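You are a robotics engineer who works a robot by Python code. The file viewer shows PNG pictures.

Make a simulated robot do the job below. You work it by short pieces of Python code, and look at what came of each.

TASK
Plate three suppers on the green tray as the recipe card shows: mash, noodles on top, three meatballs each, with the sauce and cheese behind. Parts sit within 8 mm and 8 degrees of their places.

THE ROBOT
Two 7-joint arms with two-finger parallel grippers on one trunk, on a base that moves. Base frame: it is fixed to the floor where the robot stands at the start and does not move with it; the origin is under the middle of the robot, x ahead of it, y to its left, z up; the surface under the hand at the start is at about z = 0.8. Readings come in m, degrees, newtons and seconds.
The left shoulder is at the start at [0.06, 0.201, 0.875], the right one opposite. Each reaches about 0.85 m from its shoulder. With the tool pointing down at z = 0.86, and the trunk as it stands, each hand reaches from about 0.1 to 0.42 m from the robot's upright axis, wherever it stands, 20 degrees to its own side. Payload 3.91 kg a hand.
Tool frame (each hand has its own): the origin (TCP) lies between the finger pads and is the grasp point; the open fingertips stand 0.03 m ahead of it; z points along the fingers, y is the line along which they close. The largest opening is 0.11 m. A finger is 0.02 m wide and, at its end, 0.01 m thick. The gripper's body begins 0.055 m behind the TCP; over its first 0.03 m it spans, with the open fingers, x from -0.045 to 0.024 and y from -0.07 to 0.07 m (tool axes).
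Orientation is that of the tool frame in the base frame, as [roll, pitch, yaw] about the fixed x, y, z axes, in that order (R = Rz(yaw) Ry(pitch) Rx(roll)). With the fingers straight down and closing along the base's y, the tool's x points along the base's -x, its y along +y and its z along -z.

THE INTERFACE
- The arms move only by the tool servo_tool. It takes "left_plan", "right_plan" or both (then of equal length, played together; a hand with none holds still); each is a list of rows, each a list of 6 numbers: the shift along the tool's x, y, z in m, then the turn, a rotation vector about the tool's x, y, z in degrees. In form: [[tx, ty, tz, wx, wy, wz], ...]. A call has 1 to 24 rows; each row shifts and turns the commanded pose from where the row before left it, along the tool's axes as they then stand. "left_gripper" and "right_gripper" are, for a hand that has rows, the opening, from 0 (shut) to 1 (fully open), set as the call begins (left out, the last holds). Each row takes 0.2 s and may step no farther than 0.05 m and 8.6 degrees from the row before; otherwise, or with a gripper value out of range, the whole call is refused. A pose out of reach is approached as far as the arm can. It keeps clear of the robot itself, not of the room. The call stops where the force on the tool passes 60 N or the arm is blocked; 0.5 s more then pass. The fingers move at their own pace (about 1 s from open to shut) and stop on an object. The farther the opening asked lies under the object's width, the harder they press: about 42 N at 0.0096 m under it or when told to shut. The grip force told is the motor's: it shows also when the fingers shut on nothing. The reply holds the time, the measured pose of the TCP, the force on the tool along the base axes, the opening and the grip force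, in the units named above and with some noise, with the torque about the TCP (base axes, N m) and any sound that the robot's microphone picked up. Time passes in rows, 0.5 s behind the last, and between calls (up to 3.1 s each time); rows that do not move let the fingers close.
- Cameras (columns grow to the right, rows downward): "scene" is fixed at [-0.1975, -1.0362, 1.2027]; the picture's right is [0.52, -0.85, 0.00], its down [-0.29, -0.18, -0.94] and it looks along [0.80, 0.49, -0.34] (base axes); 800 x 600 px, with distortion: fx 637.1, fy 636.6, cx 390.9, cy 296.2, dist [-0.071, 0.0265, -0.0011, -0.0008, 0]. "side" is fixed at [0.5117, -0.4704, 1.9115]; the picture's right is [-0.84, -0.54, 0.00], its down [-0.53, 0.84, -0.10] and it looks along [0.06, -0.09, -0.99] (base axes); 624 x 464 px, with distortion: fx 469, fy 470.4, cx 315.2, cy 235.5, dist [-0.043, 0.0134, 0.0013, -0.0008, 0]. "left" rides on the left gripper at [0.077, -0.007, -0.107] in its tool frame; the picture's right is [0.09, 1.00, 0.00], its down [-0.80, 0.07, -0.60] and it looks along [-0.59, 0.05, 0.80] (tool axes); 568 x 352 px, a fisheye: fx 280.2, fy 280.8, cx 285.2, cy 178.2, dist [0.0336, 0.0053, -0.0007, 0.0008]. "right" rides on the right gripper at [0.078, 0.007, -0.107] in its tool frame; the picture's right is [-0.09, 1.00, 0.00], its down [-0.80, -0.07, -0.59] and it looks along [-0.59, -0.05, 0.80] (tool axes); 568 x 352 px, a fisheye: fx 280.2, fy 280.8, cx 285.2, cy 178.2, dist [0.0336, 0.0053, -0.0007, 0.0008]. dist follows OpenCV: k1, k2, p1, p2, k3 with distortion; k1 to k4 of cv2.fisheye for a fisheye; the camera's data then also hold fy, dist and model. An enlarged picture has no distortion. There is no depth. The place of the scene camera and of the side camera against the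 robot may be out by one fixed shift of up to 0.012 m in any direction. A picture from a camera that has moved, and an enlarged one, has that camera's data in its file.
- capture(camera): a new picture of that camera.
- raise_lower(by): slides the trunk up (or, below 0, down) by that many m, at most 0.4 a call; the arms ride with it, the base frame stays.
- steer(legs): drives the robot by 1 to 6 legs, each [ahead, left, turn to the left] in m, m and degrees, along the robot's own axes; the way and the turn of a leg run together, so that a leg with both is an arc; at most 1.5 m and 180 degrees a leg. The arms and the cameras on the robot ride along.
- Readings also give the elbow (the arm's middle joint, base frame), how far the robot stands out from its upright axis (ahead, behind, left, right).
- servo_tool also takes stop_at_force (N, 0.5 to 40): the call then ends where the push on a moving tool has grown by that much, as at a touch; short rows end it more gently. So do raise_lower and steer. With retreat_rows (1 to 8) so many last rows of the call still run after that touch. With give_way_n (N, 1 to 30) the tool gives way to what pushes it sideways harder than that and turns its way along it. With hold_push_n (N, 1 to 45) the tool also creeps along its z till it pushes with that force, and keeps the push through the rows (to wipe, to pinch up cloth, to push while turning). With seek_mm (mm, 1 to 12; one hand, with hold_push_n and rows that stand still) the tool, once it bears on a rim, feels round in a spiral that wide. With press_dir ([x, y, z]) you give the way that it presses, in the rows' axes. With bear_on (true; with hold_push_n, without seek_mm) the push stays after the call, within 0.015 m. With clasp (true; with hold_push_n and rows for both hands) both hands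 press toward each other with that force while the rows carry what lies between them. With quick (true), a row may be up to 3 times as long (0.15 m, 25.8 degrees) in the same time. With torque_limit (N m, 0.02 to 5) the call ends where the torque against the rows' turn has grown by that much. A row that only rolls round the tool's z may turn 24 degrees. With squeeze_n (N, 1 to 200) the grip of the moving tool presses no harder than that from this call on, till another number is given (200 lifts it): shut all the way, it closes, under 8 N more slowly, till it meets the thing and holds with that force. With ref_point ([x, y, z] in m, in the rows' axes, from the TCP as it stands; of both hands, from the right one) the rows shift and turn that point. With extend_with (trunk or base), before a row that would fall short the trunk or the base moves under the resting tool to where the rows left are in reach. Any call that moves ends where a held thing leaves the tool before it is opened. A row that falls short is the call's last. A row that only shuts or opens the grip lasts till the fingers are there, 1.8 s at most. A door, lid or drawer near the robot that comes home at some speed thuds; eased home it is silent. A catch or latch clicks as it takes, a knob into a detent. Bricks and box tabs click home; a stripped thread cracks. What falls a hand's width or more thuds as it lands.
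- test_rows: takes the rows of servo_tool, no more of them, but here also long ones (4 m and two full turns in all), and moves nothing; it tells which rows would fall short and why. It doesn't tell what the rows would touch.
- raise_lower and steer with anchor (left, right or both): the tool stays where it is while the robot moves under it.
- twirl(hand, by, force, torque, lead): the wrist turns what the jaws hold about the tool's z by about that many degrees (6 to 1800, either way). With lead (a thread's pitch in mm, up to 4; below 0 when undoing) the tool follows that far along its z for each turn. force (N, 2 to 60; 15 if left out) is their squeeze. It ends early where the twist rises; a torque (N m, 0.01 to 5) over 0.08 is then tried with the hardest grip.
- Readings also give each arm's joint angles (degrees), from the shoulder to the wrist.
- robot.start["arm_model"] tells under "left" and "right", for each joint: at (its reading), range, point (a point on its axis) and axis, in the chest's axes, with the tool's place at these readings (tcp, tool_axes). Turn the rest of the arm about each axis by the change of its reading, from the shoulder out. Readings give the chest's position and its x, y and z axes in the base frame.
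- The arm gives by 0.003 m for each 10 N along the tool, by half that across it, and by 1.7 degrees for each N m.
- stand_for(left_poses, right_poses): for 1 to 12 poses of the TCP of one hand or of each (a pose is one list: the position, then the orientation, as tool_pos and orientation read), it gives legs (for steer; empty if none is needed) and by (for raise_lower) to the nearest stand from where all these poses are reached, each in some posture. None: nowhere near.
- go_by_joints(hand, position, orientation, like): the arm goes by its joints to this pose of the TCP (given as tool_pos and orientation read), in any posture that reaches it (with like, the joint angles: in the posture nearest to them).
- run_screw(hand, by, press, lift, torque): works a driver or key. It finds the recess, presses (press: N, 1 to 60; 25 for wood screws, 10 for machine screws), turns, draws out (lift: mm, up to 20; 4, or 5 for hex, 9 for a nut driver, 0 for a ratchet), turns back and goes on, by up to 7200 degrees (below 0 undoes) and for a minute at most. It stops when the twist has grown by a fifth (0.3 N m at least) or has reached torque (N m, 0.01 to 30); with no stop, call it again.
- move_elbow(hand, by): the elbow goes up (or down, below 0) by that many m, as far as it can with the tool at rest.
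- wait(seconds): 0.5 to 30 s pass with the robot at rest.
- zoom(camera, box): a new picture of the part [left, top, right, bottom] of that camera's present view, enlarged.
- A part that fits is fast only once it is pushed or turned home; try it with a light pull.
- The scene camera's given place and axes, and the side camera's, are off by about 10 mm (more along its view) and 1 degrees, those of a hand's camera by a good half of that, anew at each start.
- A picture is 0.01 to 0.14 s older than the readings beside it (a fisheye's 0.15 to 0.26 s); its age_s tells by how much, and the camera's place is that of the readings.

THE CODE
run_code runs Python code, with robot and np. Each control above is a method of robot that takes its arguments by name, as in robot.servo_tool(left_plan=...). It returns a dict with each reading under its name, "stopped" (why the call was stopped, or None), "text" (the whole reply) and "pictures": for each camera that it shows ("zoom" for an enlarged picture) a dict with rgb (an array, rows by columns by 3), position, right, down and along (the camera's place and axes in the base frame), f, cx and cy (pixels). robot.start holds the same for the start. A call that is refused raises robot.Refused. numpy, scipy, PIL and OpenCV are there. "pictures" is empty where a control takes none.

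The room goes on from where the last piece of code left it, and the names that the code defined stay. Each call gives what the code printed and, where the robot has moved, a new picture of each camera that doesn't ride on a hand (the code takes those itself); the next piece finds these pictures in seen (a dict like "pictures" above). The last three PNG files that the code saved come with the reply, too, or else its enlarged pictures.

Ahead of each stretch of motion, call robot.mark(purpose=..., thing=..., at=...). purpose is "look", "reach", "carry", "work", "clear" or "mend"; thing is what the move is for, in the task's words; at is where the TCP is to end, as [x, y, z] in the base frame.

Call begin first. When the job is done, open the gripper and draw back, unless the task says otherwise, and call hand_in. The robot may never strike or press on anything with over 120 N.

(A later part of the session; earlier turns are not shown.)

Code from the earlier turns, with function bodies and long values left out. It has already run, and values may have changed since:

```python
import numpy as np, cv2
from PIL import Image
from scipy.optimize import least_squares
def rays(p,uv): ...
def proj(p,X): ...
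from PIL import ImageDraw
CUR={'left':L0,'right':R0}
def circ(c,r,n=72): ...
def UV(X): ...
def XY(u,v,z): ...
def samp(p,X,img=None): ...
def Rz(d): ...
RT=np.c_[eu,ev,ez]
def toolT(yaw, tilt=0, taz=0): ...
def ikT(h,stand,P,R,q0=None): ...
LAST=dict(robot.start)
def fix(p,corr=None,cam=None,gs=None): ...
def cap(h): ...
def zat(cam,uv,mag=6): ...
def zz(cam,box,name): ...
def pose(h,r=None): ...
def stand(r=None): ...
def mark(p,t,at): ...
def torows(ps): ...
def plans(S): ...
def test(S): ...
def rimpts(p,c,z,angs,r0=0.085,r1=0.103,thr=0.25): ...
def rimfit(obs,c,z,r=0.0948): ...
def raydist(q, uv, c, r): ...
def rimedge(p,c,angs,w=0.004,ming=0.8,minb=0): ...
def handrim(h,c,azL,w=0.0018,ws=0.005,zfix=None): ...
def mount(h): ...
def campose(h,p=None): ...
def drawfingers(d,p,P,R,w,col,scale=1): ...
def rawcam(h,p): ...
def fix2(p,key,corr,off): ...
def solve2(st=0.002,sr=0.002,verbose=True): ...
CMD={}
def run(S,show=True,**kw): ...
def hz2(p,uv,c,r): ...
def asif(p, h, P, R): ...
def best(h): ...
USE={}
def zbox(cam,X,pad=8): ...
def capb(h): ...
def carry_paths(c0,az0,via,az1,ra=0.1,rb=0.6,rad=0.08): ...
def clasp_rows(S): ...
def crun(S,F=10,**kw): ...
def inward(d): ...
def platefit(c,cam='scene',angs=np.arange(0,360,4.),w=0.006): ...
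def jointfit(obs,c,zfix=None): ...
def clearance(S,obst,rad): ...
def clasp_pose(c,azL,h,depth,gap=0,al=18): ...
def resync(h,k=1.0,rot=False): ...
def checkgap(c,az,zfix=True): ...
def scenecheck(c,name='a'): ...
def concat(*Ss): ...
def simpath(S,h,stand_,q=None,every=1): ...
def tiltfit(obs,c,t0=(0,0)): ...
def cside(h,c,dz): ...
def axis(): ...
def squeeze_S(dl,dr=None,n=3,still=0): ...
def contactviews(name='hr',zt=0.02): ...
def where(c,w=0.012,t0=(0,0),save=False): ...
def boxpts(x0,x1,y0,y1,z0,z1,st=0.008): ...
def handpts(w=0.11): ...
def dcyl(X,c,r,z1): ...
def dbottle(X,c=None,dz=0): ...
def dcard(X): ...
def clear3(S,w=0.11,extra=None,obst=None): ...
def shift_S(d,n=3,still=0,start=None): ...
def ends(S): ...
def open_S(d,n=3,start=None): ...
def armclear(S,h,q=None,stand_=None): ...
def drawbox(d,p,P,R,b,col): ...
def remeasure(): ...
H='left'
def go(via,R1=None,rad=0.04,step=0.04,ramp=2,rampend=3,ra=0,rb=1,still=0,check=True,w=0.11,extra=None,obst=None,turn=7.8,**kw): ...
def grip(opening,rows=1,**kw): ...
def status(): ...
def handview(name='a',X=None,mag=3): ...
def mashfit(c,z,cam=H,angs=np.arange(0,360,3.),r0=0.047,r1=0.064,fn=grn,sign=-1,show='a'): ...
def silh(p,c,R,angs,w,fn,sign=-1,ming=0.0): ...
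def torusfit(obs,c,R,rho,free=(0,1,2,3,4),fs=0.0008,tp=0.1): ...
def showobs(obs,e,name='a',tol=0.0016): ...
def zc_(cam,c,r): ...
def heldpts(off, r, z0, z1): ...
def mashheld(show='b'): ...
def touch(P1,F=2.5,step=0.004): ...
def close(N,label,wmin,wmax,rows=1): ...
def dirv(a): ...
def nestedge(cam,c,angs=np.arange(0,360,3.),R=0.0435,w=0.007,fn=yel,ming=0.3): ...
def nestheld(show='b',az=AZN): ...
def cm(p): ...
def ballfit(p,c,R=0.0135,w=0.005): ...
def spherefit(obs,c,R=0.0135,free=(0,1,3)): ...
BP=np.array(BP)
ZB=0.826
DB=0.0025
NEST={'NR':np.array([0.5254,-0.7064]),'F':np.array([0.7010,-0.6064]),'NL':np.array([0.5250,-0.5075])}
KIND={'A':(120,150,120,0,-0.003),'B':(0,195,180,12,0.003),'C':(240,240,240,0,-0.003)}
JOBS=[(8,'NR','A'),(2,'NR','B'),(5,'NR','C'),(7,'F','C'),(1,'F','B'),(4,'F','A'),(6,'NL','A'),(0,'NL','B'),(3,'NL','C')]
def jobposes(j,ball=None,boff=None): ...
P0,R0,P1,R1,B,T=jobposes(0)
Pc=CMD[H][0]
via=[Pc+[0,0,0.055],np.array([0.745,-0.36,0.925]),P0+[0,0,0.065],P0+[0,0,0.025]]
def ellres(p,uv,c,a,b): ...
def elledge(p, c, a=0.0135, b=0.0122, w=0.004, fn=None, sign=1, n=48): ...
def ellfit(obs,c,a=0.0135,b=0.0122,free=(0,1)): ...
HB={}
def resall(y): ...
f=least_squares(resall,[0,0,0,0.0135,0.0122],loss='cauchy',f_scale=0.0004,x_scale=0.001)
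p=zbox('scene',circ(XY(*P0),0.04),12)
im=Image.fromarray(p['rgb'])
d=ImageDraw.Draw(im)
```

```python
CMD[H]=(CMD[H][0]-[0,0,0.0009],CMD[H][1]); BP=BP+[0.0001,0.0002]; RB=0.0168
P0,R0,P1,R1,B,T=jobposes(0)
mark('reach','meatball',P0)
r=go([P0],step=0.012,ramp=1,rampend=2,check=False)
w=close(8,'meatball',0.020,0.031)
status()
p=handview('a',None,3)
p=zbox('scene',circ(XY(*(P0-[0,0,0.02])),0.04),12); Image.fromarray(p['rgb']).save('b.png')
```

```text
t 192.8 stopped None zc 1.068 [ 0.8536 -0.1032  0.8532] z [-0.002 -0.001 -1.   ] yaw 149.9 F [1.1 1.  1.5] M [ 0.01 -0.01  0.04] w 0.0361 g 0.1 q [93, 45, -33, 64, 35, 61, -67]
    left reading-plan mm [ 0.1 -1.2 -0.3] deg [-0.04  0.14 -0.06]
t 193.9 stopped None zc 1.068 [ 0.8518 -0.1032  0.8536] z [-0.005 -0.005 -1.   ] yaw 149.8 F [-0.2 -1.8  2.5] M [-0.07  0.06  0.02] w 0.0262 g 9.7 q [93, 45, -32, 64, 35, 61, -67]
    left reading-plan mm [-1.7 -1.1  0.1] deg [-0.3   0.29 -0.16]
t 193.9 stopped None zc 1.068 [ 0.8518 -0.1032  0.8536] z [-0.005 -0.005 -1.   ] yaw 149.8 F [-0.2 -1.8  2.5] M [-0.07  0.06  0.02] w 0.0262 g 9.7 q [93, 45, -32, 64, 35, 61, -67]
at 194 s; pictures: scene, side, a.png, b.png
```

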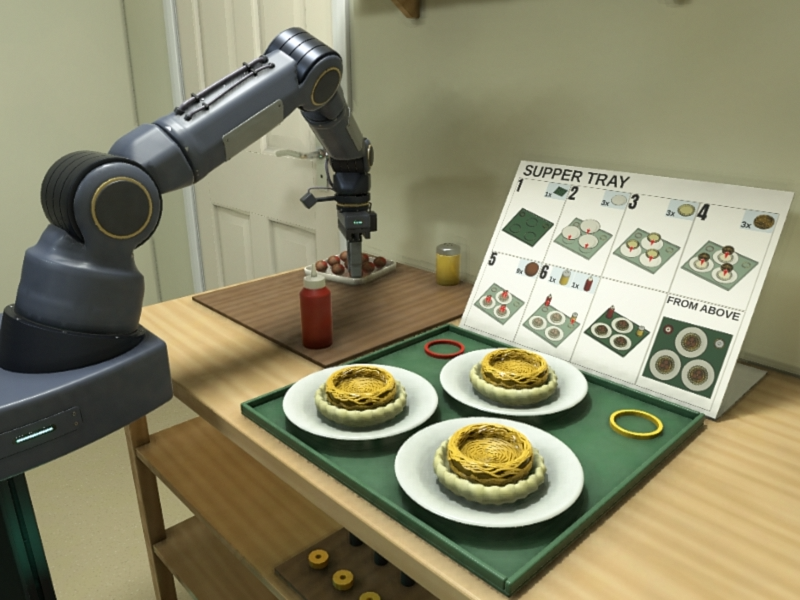

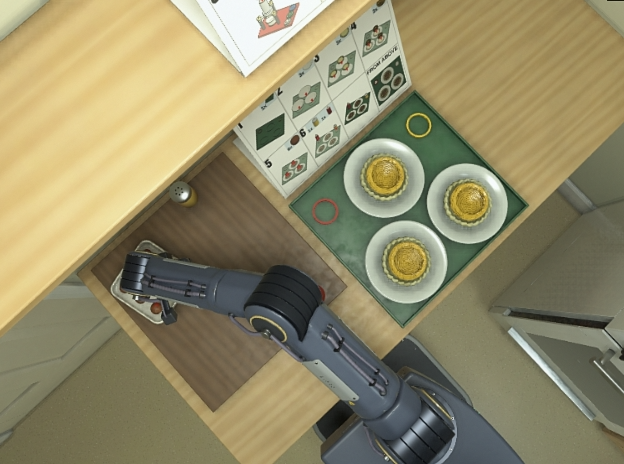

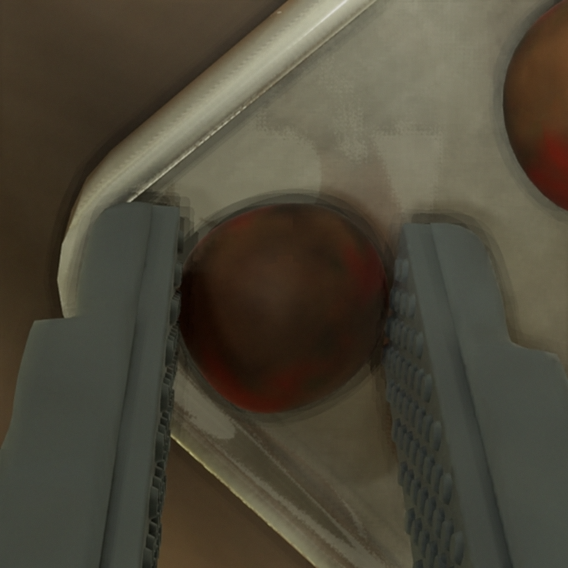

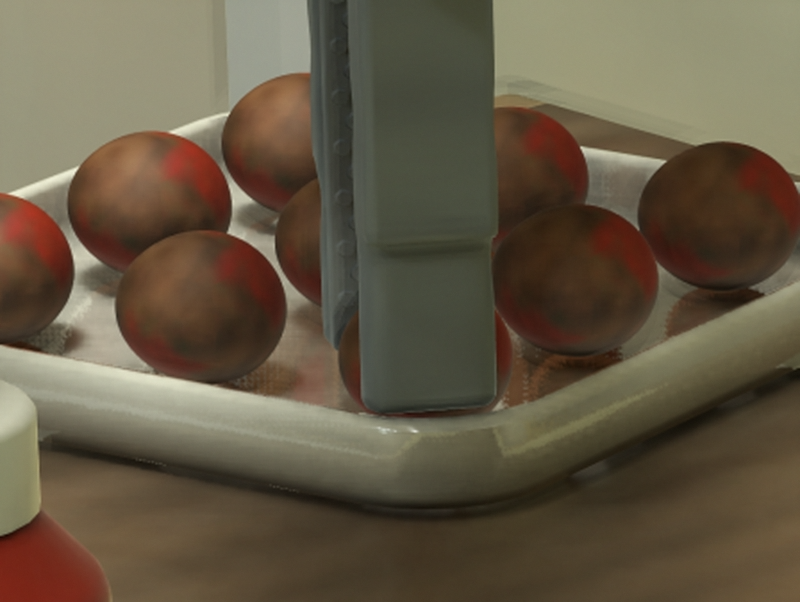

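```python
def ballpts(off):
    return np.vstack([circ((off,0,0.03-DB+z),np.sqrt(max(1-(z/0.0122)**2,0.01))*0.0138,16) for z in(-0.008,0,0.008,0.012)])
def carry(j,hov=0.018):
    P0,R0,P1,R1,B,T=jobposes(j); n=JOBS[j][1]; Pc=CMD[H][0]
    mid={'NR':[0.745,-0.31,0.925],'F':[0.775,-0.36,0.925],'NL':[0.728,-0.335,0.925]}[n]
    mark('carry','meatball',P1)
    via=[np.r_[Pc[:2],0.915],np.array(mid),np.r_[P1[:2],0.932],P1+[0,0,hov]]
    return go(via,R1,rad=[(0.04,0.06),0.1,(0.06,0.025)],ra=0.06,rb=0.9,step=0.045,ramp=3,rampend=3,w=0.028,extra=ballpts(KIND[JOBS[j][2]][4]))
r=carry(0)
p=handview('a',None,3)
p=zbox('scene',circ(XY(*np.r_[NEST['NR'],0.862]),0.05),14); Image.fromarray(p['rgb']).save('b.png'); ps=p
p=zz('side',[100,230,210,335],'c1')
```

```text
rows 20 {'bottle': 80, 'card': 123, 'wall': 102, 'cheese': 113}
t 199.0 stopped None zc 1.069 [ 0.5152 -0.6907  0.9038] z [ 0.  0. -1.] yaw 119.9 F [-0.  -0.7 -1.5] M [-0.01 -0.01 -0.01] w 0.0262 g 9.1 q [4, 36, -26, 91, -4, 47, 9]
    left reading-plan mm [-0.3 -1.5  1.8] deg [ 0.   -0.   -0.06]
at 199 s; pictures: scene, side, a.png, b.png, c1.png
```

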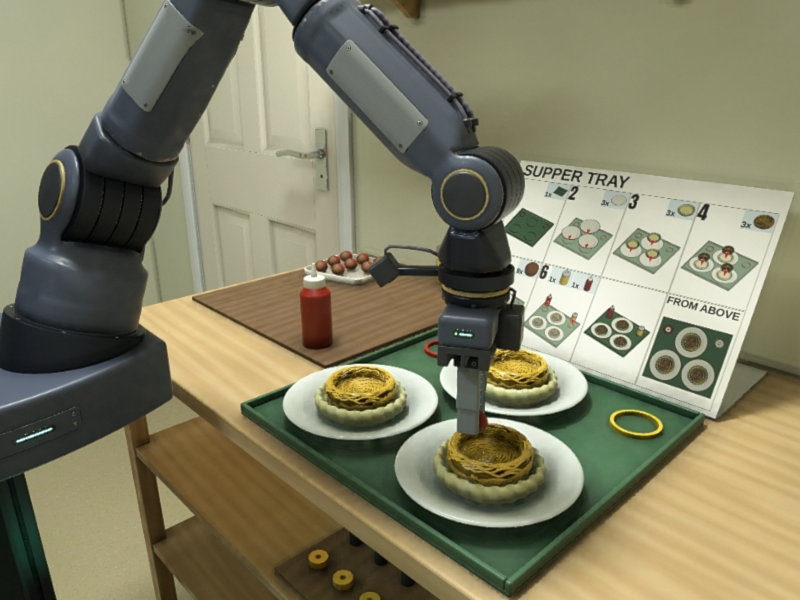

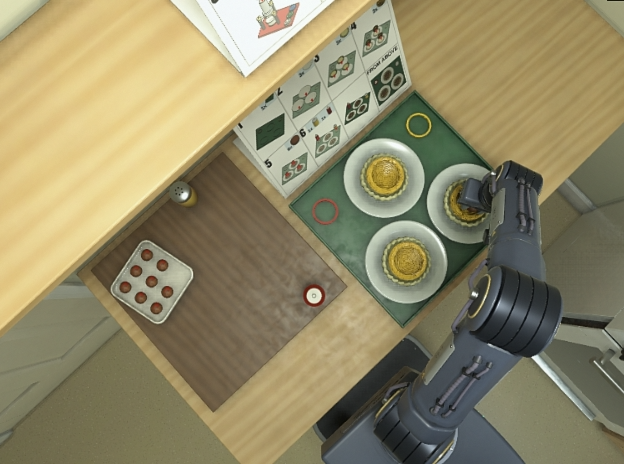

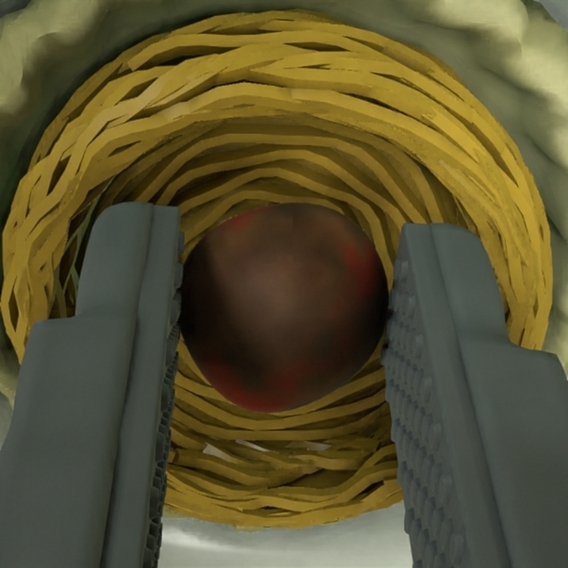

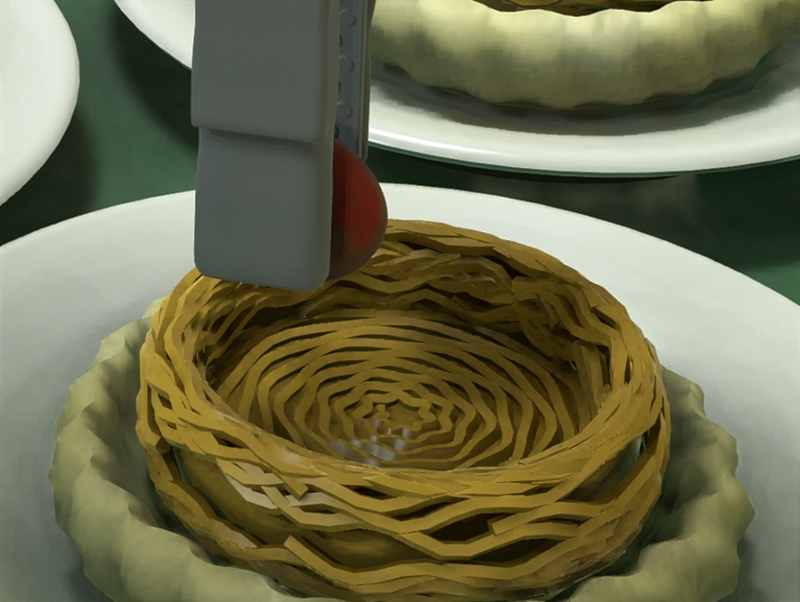

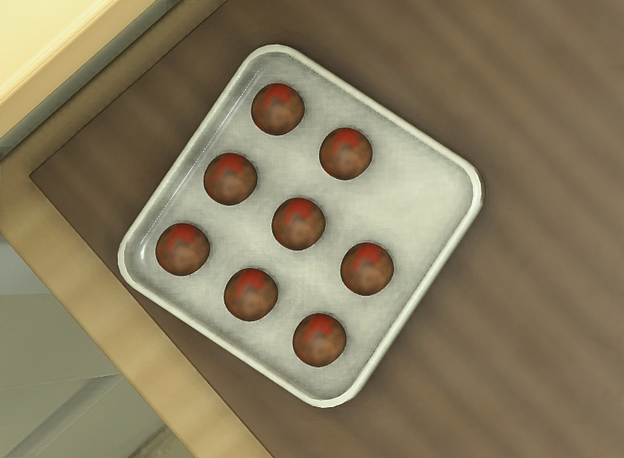

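```python
def heldball(off,show='a',free=(0,1)):
    c=CMD[H][0]+CMD[H][1]@[off,0,0.03-DB]
    p=handview(show,XY(*c),4)
    fn=lambda S:np.log(S[...,1]+8)
    uv=elledge(p,c,a=0.0138,fn=fn,w=0.003,n=72)
    # keep only the parts of the outline that the pads do not hide
    q=fix(p); cc=proj(q,XY(*c))[0]; d=uv-cc; k=abs(d[:,1])>0.55*np.linalg.norm(d,axis=1); uv=uv[k]
    x,e=ellfit([(p,uv)],c,a=0.0138,free=free); showobs([(p,uv)],e,show,0.0006)
    b=CMD[H][1].T@(x[:3]-CMD[H][0]); print('held ball in tool frame mm',(b*1000).round(1),'res',round(np.median(abs(e))*1000,2)); return b,p,uv
b,ph,uvh=heldball(-0.003)
c=CMD[H][0]+CMD[H][1]@b
p=zbox('scene',circ(XY(*np.r_[NEST['NR'],0.862]),0.05),14)
im=Image.fromarray(p['rgb']); d=ImageDraw.Draw(im); drawfingers(d,p,CMD[H][0],CMD[H][1],0.0262,'yellow')
def drawball(d,p,c,col='cyan',a=0.0138,b=0.0122):
    q=fix(p); o=UV(q['position']); s=np.array([1,1,a/b]); v=(np.array(c)-o)*s; v/=np.linalg.norm(v)
    e1=np.cross(v,[0.3,0.2,1.0]); e1/=np.linalg.norm(e1); e2=np.cross(v,e1); an=np.linspace(0,2*np.pi,60,endpoint=False)
    for x,y in proj(q,(np.array(c)+a*(np.cos(an)[:,None]*e1+np.sin(an)[:,None]*e2)/s)@RT.T): d.ellipse([x-1,y-1,x+1,y+1],fill=col)
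drawball(d,p,c); im.save('b.png')
def refitballs(idx):
    global BP
    out=[]
    for i in idx:
        c=np.r_[BP[i],ZB]
        for it in range(2):
            p=zbox('side',circ(XY(*c),0.03),6) if it==0 else p
            uv=elledge(p,c,a=0.0138,w=0.006 if it==0 else 0.003); x,e=ellfit([(p,uv)],c,a=0.0138); c=x[:3]
        out.append((i,((c[:2]-BP[i])*1000).round(1).tolist(),round(np.median(abs(e))*1000,2))); BP[i]=c[:2]
    print(out)
refitballs(range(8))
p=zbox('side',circ(XY(*np.r_[BP[4],0.82]),0.1),4); pt=p
p2=zbox('scene',circ(XY(*np.r_[BP[4],0.82]),0.095),4); pt2=p2
g=14.7
def rrect(c,half,rc,z,ang=g):
    o=[]
    for k in range(4):
        a=np.radians(np.linspace(k*90,k*90+90,8)); cc=(half-rc)*np.sqrt(2)*np.array([np.cos(np.radians(k*90+45)),np.sin(np.radians(k*90+45))])
        o.append(cc+rc*np.c_[np.cos(a),np.sin(a)])
    o=np.vstack(o+[o[0][:1]]); return np.c_[o@Rz(ang)[:2,:2].T+c,np.full(len(o),z)]
ims=[]
for p in(pt,pt2):
    im=Image.fromarray(p['rgb']); d=ImageDraw.Draw(im)
    for half,col in((0.0735,'red'),(0.0685,'blue')): d.line([tuple(x) for x in proj(fix(p),rrect(BP[4],half,0.016 if col=='red' else 0.011,0.823)@RT.T)],fill=col)
    ims.append(np.array(im.resize((int(im.width*600/im.height),600))))
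Image.fromarray(np.hstack(ims)).save('c.png')
```

```text
held ball in tool frame mm [-2.3 -0.1 27.5] res 0.58
[(0, [1.7, 2.9], np.float64(0.28)), (1, [1.6, 2.7], np.float64(0.22)), (2, [1.6, 2.9], np.float64(0.23)), (3, [1.7, 2.9], np.float64(0.24)), (4, [1.5, 3.0], np.float64(0.24)), (5, [1.5, 3.0], np.float64(0.22)), (6, [1.6, 3.1], np.float64(0.23)), (7, [1.6, 3.1], np.float64(0.21))]
at 199 s; pictures: a.png, b.png, c.png
```

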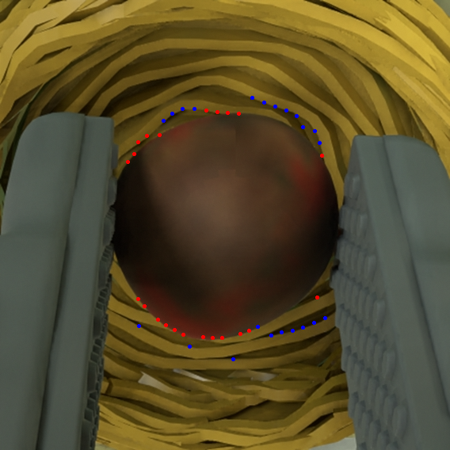

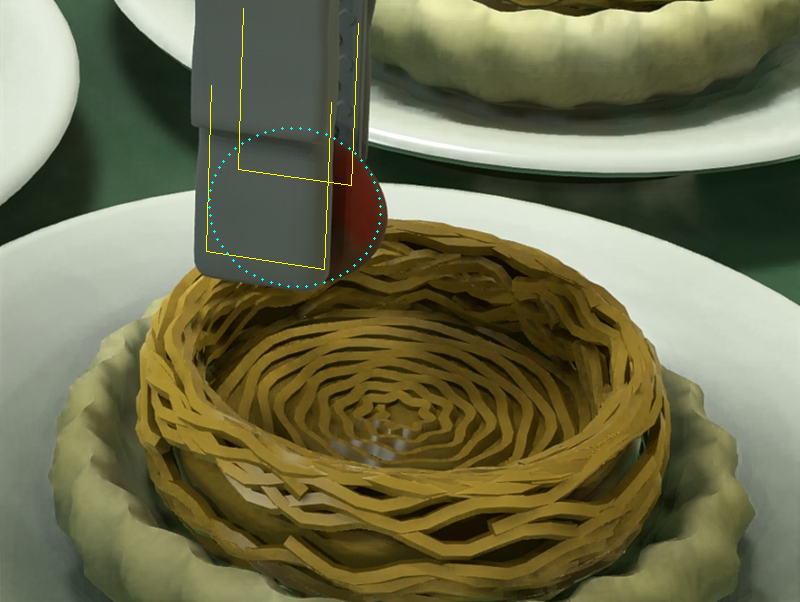

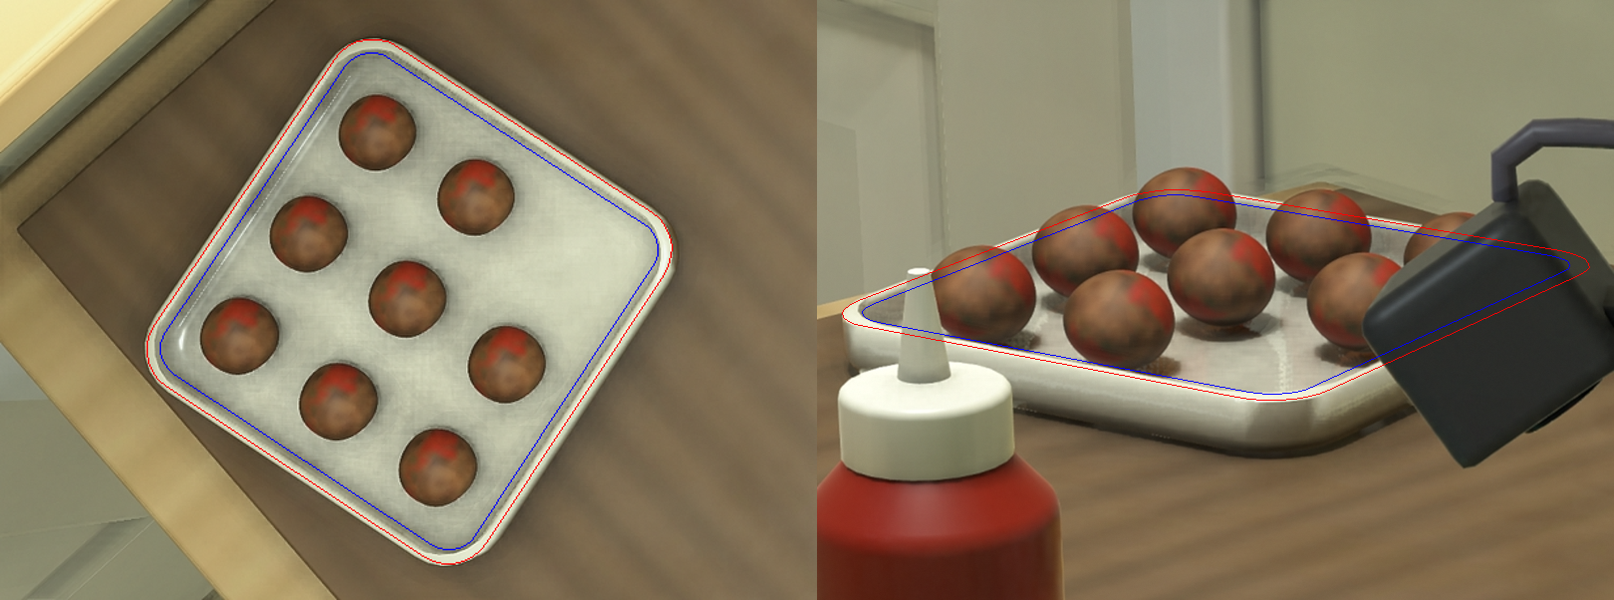

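```python
P0,R0,P1,R1,B,T=jobposes(0)
P1=P1-[0,0,0.0005]
mark('carry','meatball',P1)
r=touch(P1,2.5,0.005)
p=zbox('scene',circ(XY(*np.r_[NEST['NR'],0.855]),0.05),14); Image.fromarray(p['rgb']).save('b.png')
p=handview('a',None,3)
```

```text
t 200.3 stopped None zc 1.069 [ 0.5169 -0.6897  0.8851] z [ 0.  0. -1.] yaw 119.9 F [-0.3 -0.5 -0.3] M [-0.03  0.01  0.  ] w 0.0262 g 8.9 q [5, 38, -26, 91, -4, 45, 9]
    left reading-plan mm [ 1.4 -0.5  1.6] deg [ 0.   -0.   -0.06]
at 200 s; pictures: scene, side, b.png, a.png
```

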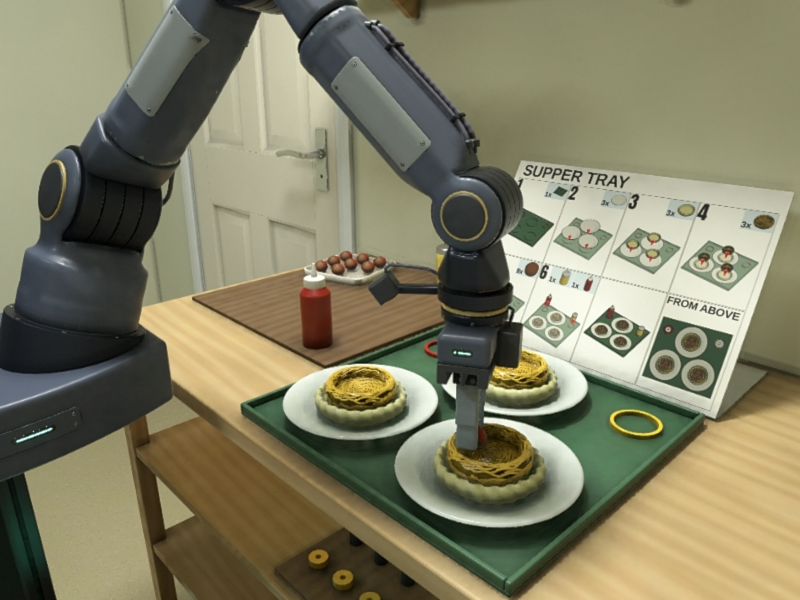

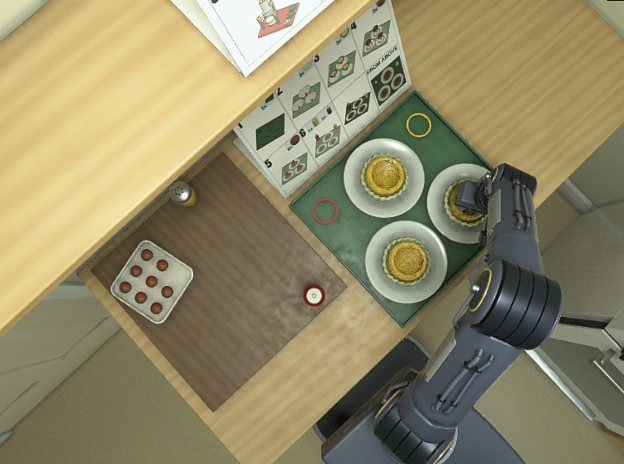

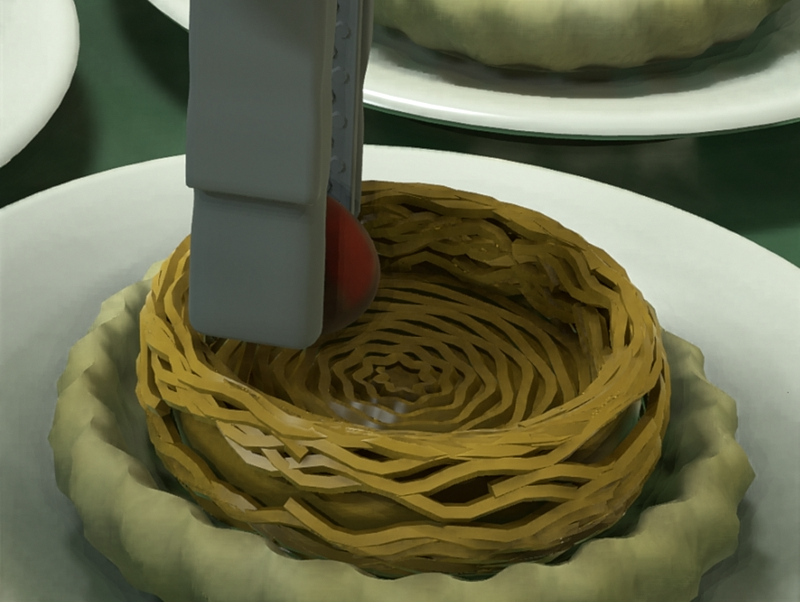

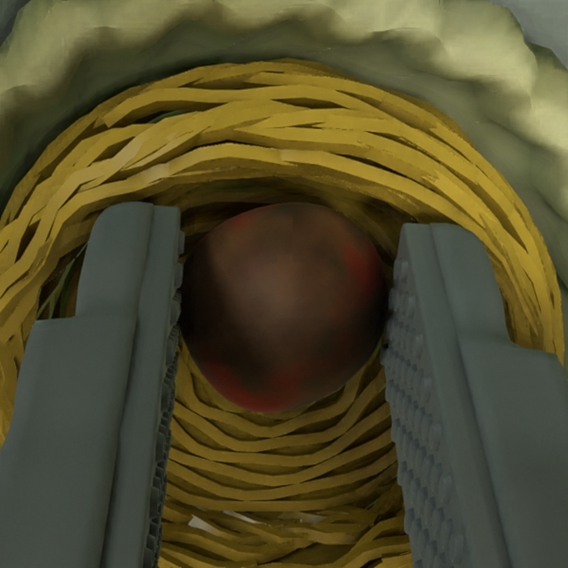

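```python
mark('clear','meatball',CMD[H][0])
r=grip(0.032/0.11,1)
p=zbox('scene',circ(XY(*np.r_[NEST['NR'],0.855]),0.05),14)
im=Image.fromarray(p['rgb']); d=ImageDraw.Draw(im); drawball(d,p,np.r_[T[:2],0.8507]); im.save('b.png')
p=handview('a',None,3)
im=Image.fromarray(p['rgb']); d=ImageDraw.Draw(im); drawball(d,p,np.r_[T[:2],0.8507]); im.save('a.png')
```

```text
t 201.1 stopped None zc 1.069 [ 0.5172 -0.6894  0.885 ] z [ 0.  0. -1.] yaw 119.9 F [0.2 0.5 0.4] M [0.01 0.01 0.02] w 0.0323 g 0.1 q [5, 38, -25, 91, -4, 45, 9]
    left reading-plan mm [ 1.7 -0.1  1.5] deg [ 0.   -0.   -0.06]
at 201 s; pictures: scene, side, b.png, a.png
```

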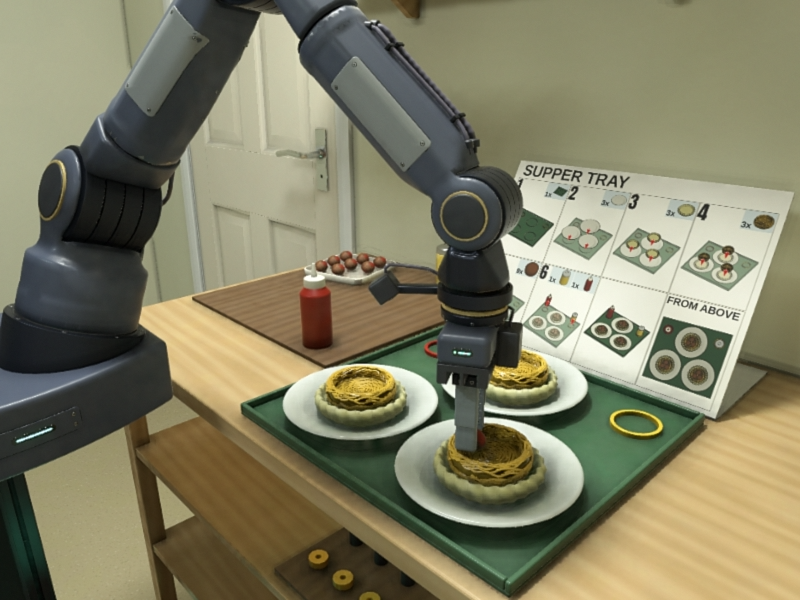

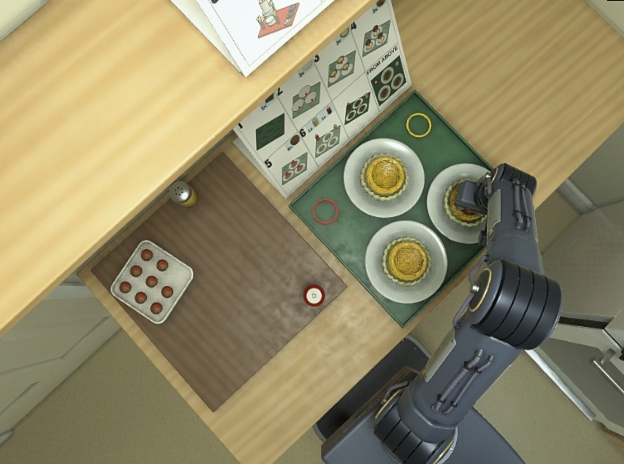

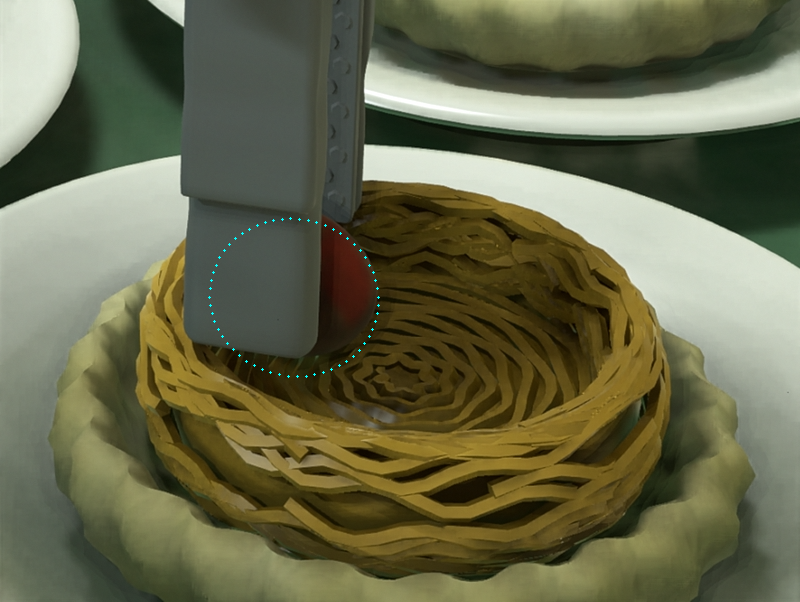

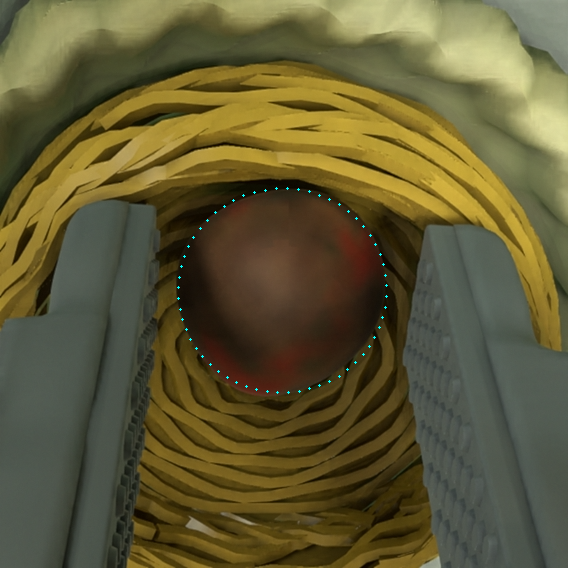

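```python
WB=0.033
def tips(w): return np.vstack([boxpts(-0.01,0.01,s*w/2,s*(w/2+0.01),0.01,0.03,0.002) for s in(1,-1)])
TRC=BP[4].copy()
def rimclear(X):
    a=(X[:,:2]-TRC)@Rz(14.7)[:2,:2]; din=0.0695-abs(a).max(1); dz=X[:,2]-0.8232
    return np.where((din<0)&(dz<0),np.maximum(din,dz),np.hypot(np.maximum(din,0),np.maximum(dz,0))).min()
def ballclear(X,cs):
    return min([ (np.linalg.norm((X-c)*[1,1,0.0138/0.0122],axis=1)-0.0138).min() for c in cs]+[1])
left=[0,1,2,3,4,5,6,7]
for j in range(1,9):
    i,n,k=JOBS[j]; az,y0,y1,tl,off=KIND[k]; left.remove(i); row=[]
    for y in range(105,256,15):
        R0=toolT(y,tl,y-180); P0=np.r_[BP[i],ZB]-R0@[off,0,0.03-DB]; X=tips(WB)@R0.T+P0
        q0,e0,_=ikT(H,stand(),P0,R0,LAST[H+'_joint angles'])
        row.append('%d:%.1f/%.1f/%d'%(y,rimclear(X)*1000,min(99,ballclear(X,[np.r_[BP[m],ZB] for m in left])*1000),q0[3]))
    print(JOBS[j],' '.join(row))
```

```text
(2, 'NR', 'B') 105:-0.9/3.8/13 120:0.2/2.8/25 135:1.3/5.0/33 150:2.2/9.9/39 165:1.2/4.6/43 180:0.1/2.5/45 195:-1.1/3.5/46 210:-1.1/1.9/46 225:-0.6/0.6/44 240:2.2/4.6/40 255:1.2/4.8/35
(5, 'NR', 'C') 105:18.5/21.1/46 120:11.9/15.9/46 135:6.2/11.1/46 150:1.9/4.7/47 165:0.3/0.8/47 180:0.3/2.2/47 195:0.3/3.6/47 210:0.3/2.7/47 225:0.3/5.2/47 240:0.3/10.8/47 255:1.2/17.4/46
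(7, 'F', 'C') 105:0.3/3.6/61 120:0.3/2.7/61 135:0.3/5.2/61 150:0.3/4.6/62 165:1.3/0.7/62 180:6.4/2.2/62 195:12.5/3.6/62 210:6.1/2.7/62 225:1.1/5.2/62 240:0.3/10.4/62 255:0.3/4.9/62
(1, 'F', 'B') 105:-0.9/3.7/5 120:0.2/2.7/19 135:1.3/5.0/29 150:2.3/10.0/35 165:3.2/4.7/40 180:6.7/2.8/43 195:12.5/3.7/44 210:6.5/2.1/44 225:3.1/0.8/43 240:2.2/4.8/39 255:1.2/4.7/35
(4, 'F', 'A') 105:42.9/21.0/44 120:40.5/15.8/44 135:40.1/11.0/44 150:41.5/4.5/45 165:40.0/0.6/45 180:40.6/2.1/45 195:42.9/3.5/45 210:40.5/2.6/45 225:40.1/5.1/45 240:41.5/10.8/45 255:40.0/17.3/45
(6, 'NL', 'A') 105:0.3/3.7/58 120:0.3/2.8/58 135:0.3/5.3/59 150:0.3/10.9/59 165:0.3/17.5/59 180:0.3/22.2/59 195:0.3/26.5/59 210:0.3/21.9/59 225:0.3/17.1/59 240:0.3/10.5/59 255:0.3/5.0/59
(0, 'NL', 'B') 105:-1.0/3.6/5 120:0.1/2.7/5 135:1.2/4.9/21 150:2.3/10.3/29 165:-0.4/16.7/35 180:-1.1/21.3/39 195:-0.7/25.8/41 210:0.4/21.1/41 225:1.3/16.4/40 240:2.2/10.0/37 255:1.2/4.7/32
(3, 'NL', 'C') 105:12.6/99.0/40 120:6.2/99.0/40 135:1.1/99.0/41 150:0.3/99.0/41 165:0.3/99.0/41 180:0.3/99.0/41 195:0.3/99.0/42 210:0.3/99.0/42 225:0.3/99.0/42 240:2.1/99.0/41 255:6.5/99.0/41
at 201 s; pictures: none, as the robot has not moved
```

```python
# (ball, nest, place az, pick yaw, place yaw, tilt, ball offset along tool x)
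JOBS=[(8,'NR',120,150,120,0,-0.003),(2,'NR',0,150,180,12,0.003),(5,'NR',240,270,240,0,-0.003),
      (7,'F',240,195,240,0,-0.003),(1,'F',0,195,180,12,0.003),(4,'F',120,120,120,0,-0.003),
      (0,'NL',0,150,180,12,0.003),(6,'NL',240,150,60,0,0.003),(3,'NL',120,120,120,0,-0.003)]
ZREL=0.856
def jobposes(j,ball=None,boff=None):
    i,n,az,y0,y1,tl,off=JOBS[j]
    R0=toolT(y0,tl,y0-180); R1=toolT(y1,tl,y1-180); b=np.array([off,0,0.03-DB])
    B=np.r_[BP[i],ZB] if ball is None else ball
    T=np.r_[NEST[n],ZREL]+RB*dirv(az)
    return B-R0@b,R0,T-R1@(b if boff is None else boff),R1,B,T
MID={'NR':[0.745,-0.31,0.925],'F':[0.775,-0.36,0.925],'NL':[0.728,-0.335,0.925]}
def carry(j,hov=0.018):
    P0,R0,P1,R1,B,T=jobposes(j); n=JOBS[j][1]; Pc=CMD[H][0]
    mark('carry','meatball',P1)
    via=[np.r_[Pc[:2],0.915],np.array(MID[n]),np.r_[P1[:2],0.932],P1+[0,0,hov]]
    return go(via,R1,rad=[(0.04,0.06),0.1,(0.06,0.025)],ra=0.06,rb=0.9,step=0.045,ramp=3,rampend=3,w=0.028,extra=ballpts(JOBS[j][6]))
def reach(j,hov=0.02):
    P0,R0,P1,R1,B,T=jobposes(j); Pc=CMD[H][0]; n=JOBS[j-1][1]
    mark('reach','meatball',P0)
    via=[np.r_[Pc[:2],0.93],np.array(MID[n]),np.r_[P0[:2],0.915],P0+[0,0,hov]]
    r=go(via,R0,rad=[(0.028,0.05),0.1,(0.06,0.03)],ra=0.06,rb=0.9,step=0.045,ramp=3,rampend=3,w=WB,left_gripper=WB/0.11)
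    return lookball(j)
def lookball(j):
    P0,R0,P1,R1,B,T=jobposes(j)
    p=handview('a',XY(*B),3); uv=elledge(p,B,a=0.0138,w=0.004); x,e=ellfit([(p,uv)],B,a=0.0138)
    im=Image.fromarray(p['rgb']); d=ImageDraw.Draw(im); drawball(d,p,B,'yellow'); drawball(d,p,x[:3]); im.save('a.png')
    print('ball seen - expected mm',((x[:2]-B[:2])*1000).round(1),'res',round(np.median(abs(e))*1000,2)); return x[:3],np.median(abs(e))
def nestview(n,name='b',z=0.854):
    p=zbox('scene',circ(XY(*np.r_[NEST[n],0.852]),0.05),10); im=Image.fromarray(p['rgb']); d=ImageDraw.Draw(im)
    for az in(0,120,240): drawball(d,p,np.r_[NEST[n],z]+0.0173*dirv(az))
    im.save(name+'.png'); return p
Bs,e=reach(1)
nestview('NR')
P0,R0,P1,R1,B,T=jobposes(1)
p=zbox('scene',circ(XY(*(P0-[0,0,0.01])),0.04),12); im=Image.fromarray(p['rgb']); d=ImageDraw.Draw(im); drawfingers(d,p,CMD[H][0],CMD[H][1],WB,'yellow'); im.save('c.png')
```

```text
rows 22 {'bottle': 70, 'card': 125, 'wall': 25, 'cheese': 87}
t 206.0 stopped None zc 1.069 [ 0.9411 -0.0763  0.875 ] z [ 0.176 -0.105 -0.979] yaw 150.1 F [-1.2 -1.4 -0.1] M [-0.06 -0.01  0.  ] w 0.0323 g 0.0 q [103, 54, -28, 39, 44, 68, -65]
    left reading-plan mm [0.8 0.6 1.5] deg [-0.07  0.27  0.1 ]
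ball seen - expected mm [-0.2  1. ] res 0.46
at 206 s; pictures: scene, side, a.png, b.png, c.png
```

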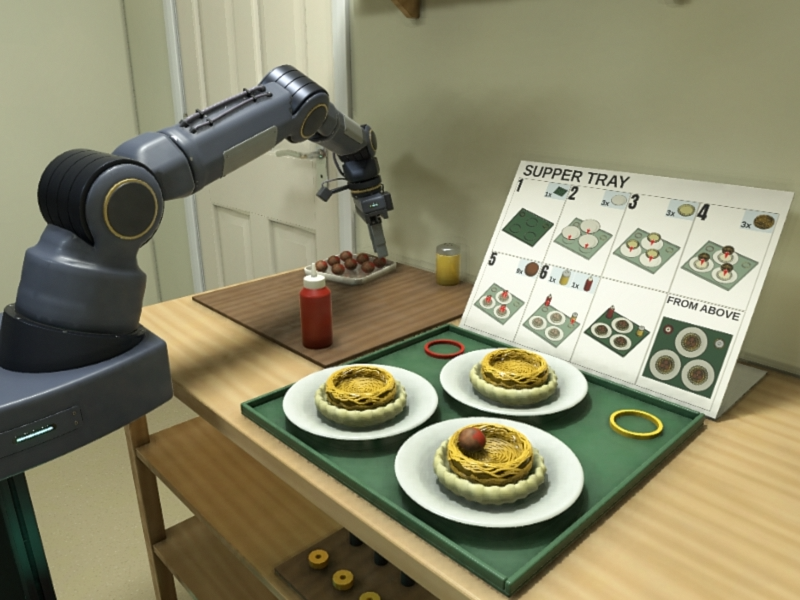

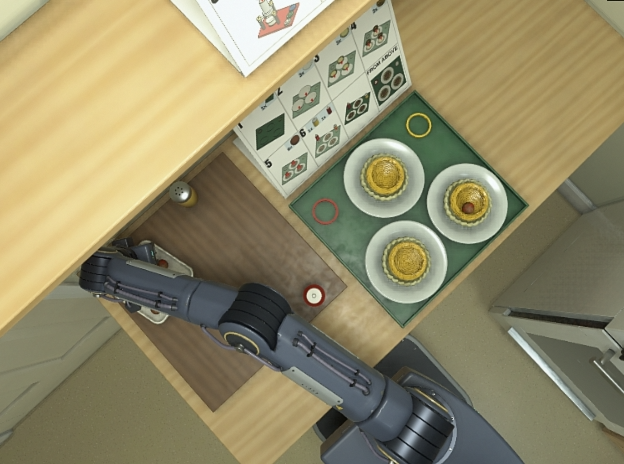

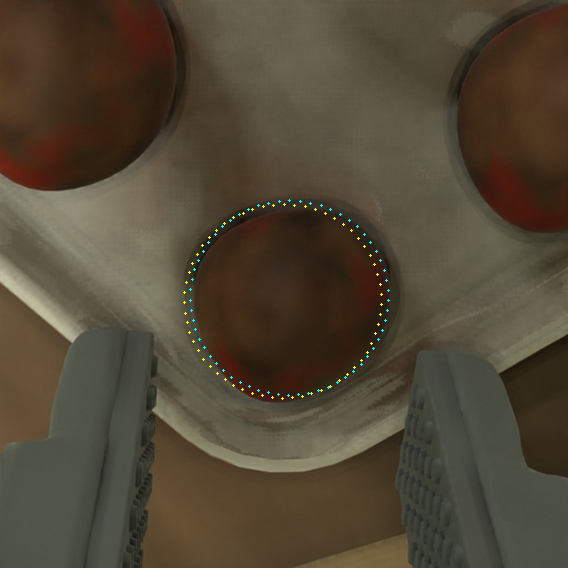

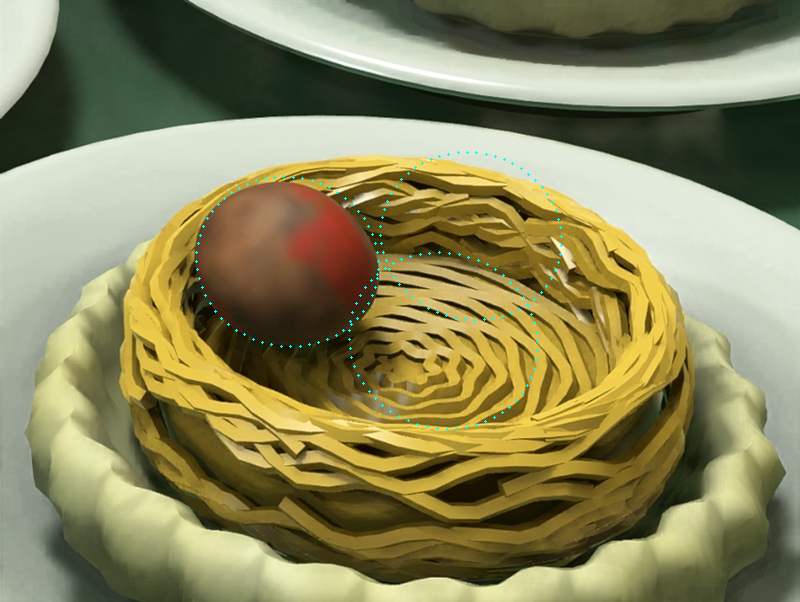

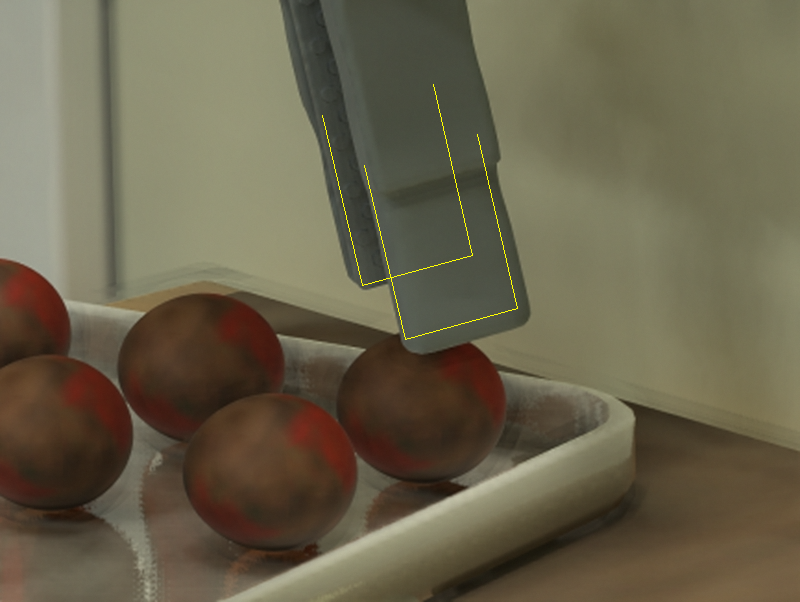

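```python
def pick(j,d=(0,0)):
    P0,R0,P1,R1,B,T=jobposes(j); P0=P0+np.r_[d,0]
    mark('reach','meatball',P0)
    go([P0],step=0.011,ramp=1,rampend=1.5,check=False,show=False)
    w=close(8,'meatball',0.023,0.0295); return w
def heldcheck(j,name='a'):
    c=CMD[H][0]+CMD[H][1]@[JOBS[j][6],0,0.03-DB]
    p=handview(name,XY(*c),3); uv=elledge(p,c,a=0.0138,fn=lambda S:(np.log(S[...,1]+5)-np.log(S[...,2]+5)),w=0.004,n=72)
    cc=proj(fix(p),XY(*c))[0]; dd=uv-cc; uv=uv[abs(dd[:,1])>0.55*np.linalg.norm(dd,axis=1)]
    x,e=ellfit([(p,uv)],c,a=0.0138); b=CMD[H][1].T@(x[:3]-CMD[H][0])
    im=Image.fromarray(p['rgb']); d=ImageDraw.Draw(im); drawball(d,p,c,'cyan')
    for u,v in uv: d.ellipse([u-1,v-1,u+1,v+1],fill='red')
    im.save(name+'.png'); print('held ball tool mm',(b*1000).round(1),'res',round(np.median(abs(e))*1000,2)); return b
pick(1,(0.0003,0.0006))
r=carry(1)
b=heldcheck(1)
P0,R0,P1,R1,B,T=jobposes(1)
p=nestview('NR'); im=Image.open('b.png'); d=ImageDraw.Draw(im); drawball(d,p,CMD[H][0]+CMD[H][1]@[0.003,0,0.03-DB],'yellow'); drawfingers(d,p,CMD[H][0],CMD[H][1],0.0262,'yellow'); im.save('b.png')
refitballs([0,1,3,4,5,6,7])
```

```text
t 208.6 stopped None zc 1.069 [ 0.9401 -0.0765  0.8535] z [ 0.18  -0.101 -0.979] yaw 150.0 F [ 0.4 -0.6  0.3] M [-0.02  0.    0.01] w 0.0264 g 10.3 q [103, 56, -28, 39, 45, 66, -66]
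    left reading-plan mm [-0.5 -0.1 -0. ] deg [0.13 0.04 0.06]
rows 22 {'bottle': 58, 'card': 119, 'wall': 25, 'cheese': 79}
t 214.1 stopped None zc 1.068 [ 0.5395 -0.7059  0.9013] z [ 0.204  0.002 -0.979] yaw 179.9 F [-0.5  0.7  0.8] M [0.04 0.05 0.01] w 0.0264 g 9.8 q [-13, 47, -52, 89, 9, 44, 62]
    left reading-plan mm [ 0.1  0.5 -0.2] deg [ 0.1   0.2  -0.04]
held ball tool mm [ 4.2  1.  27.2] res 0.89
[(0, [0.0, -0.0], np.float64(0.29)), (1, [0.0, 0.0], np.float64(0.3)), (3, [-0.0, -0.0], np.float64(0.29)), (4, [0.1, 0.1], np.float64(0.3)), (5, [0.0, 0.0], np.float64(0.21)), (6, [-0.0, 0.1], np.float64(0.21)), (7, [-0.1, -0.1], np.float64(0.2))]
at 214 s; pictures: scene, side, a.png, b.png
```

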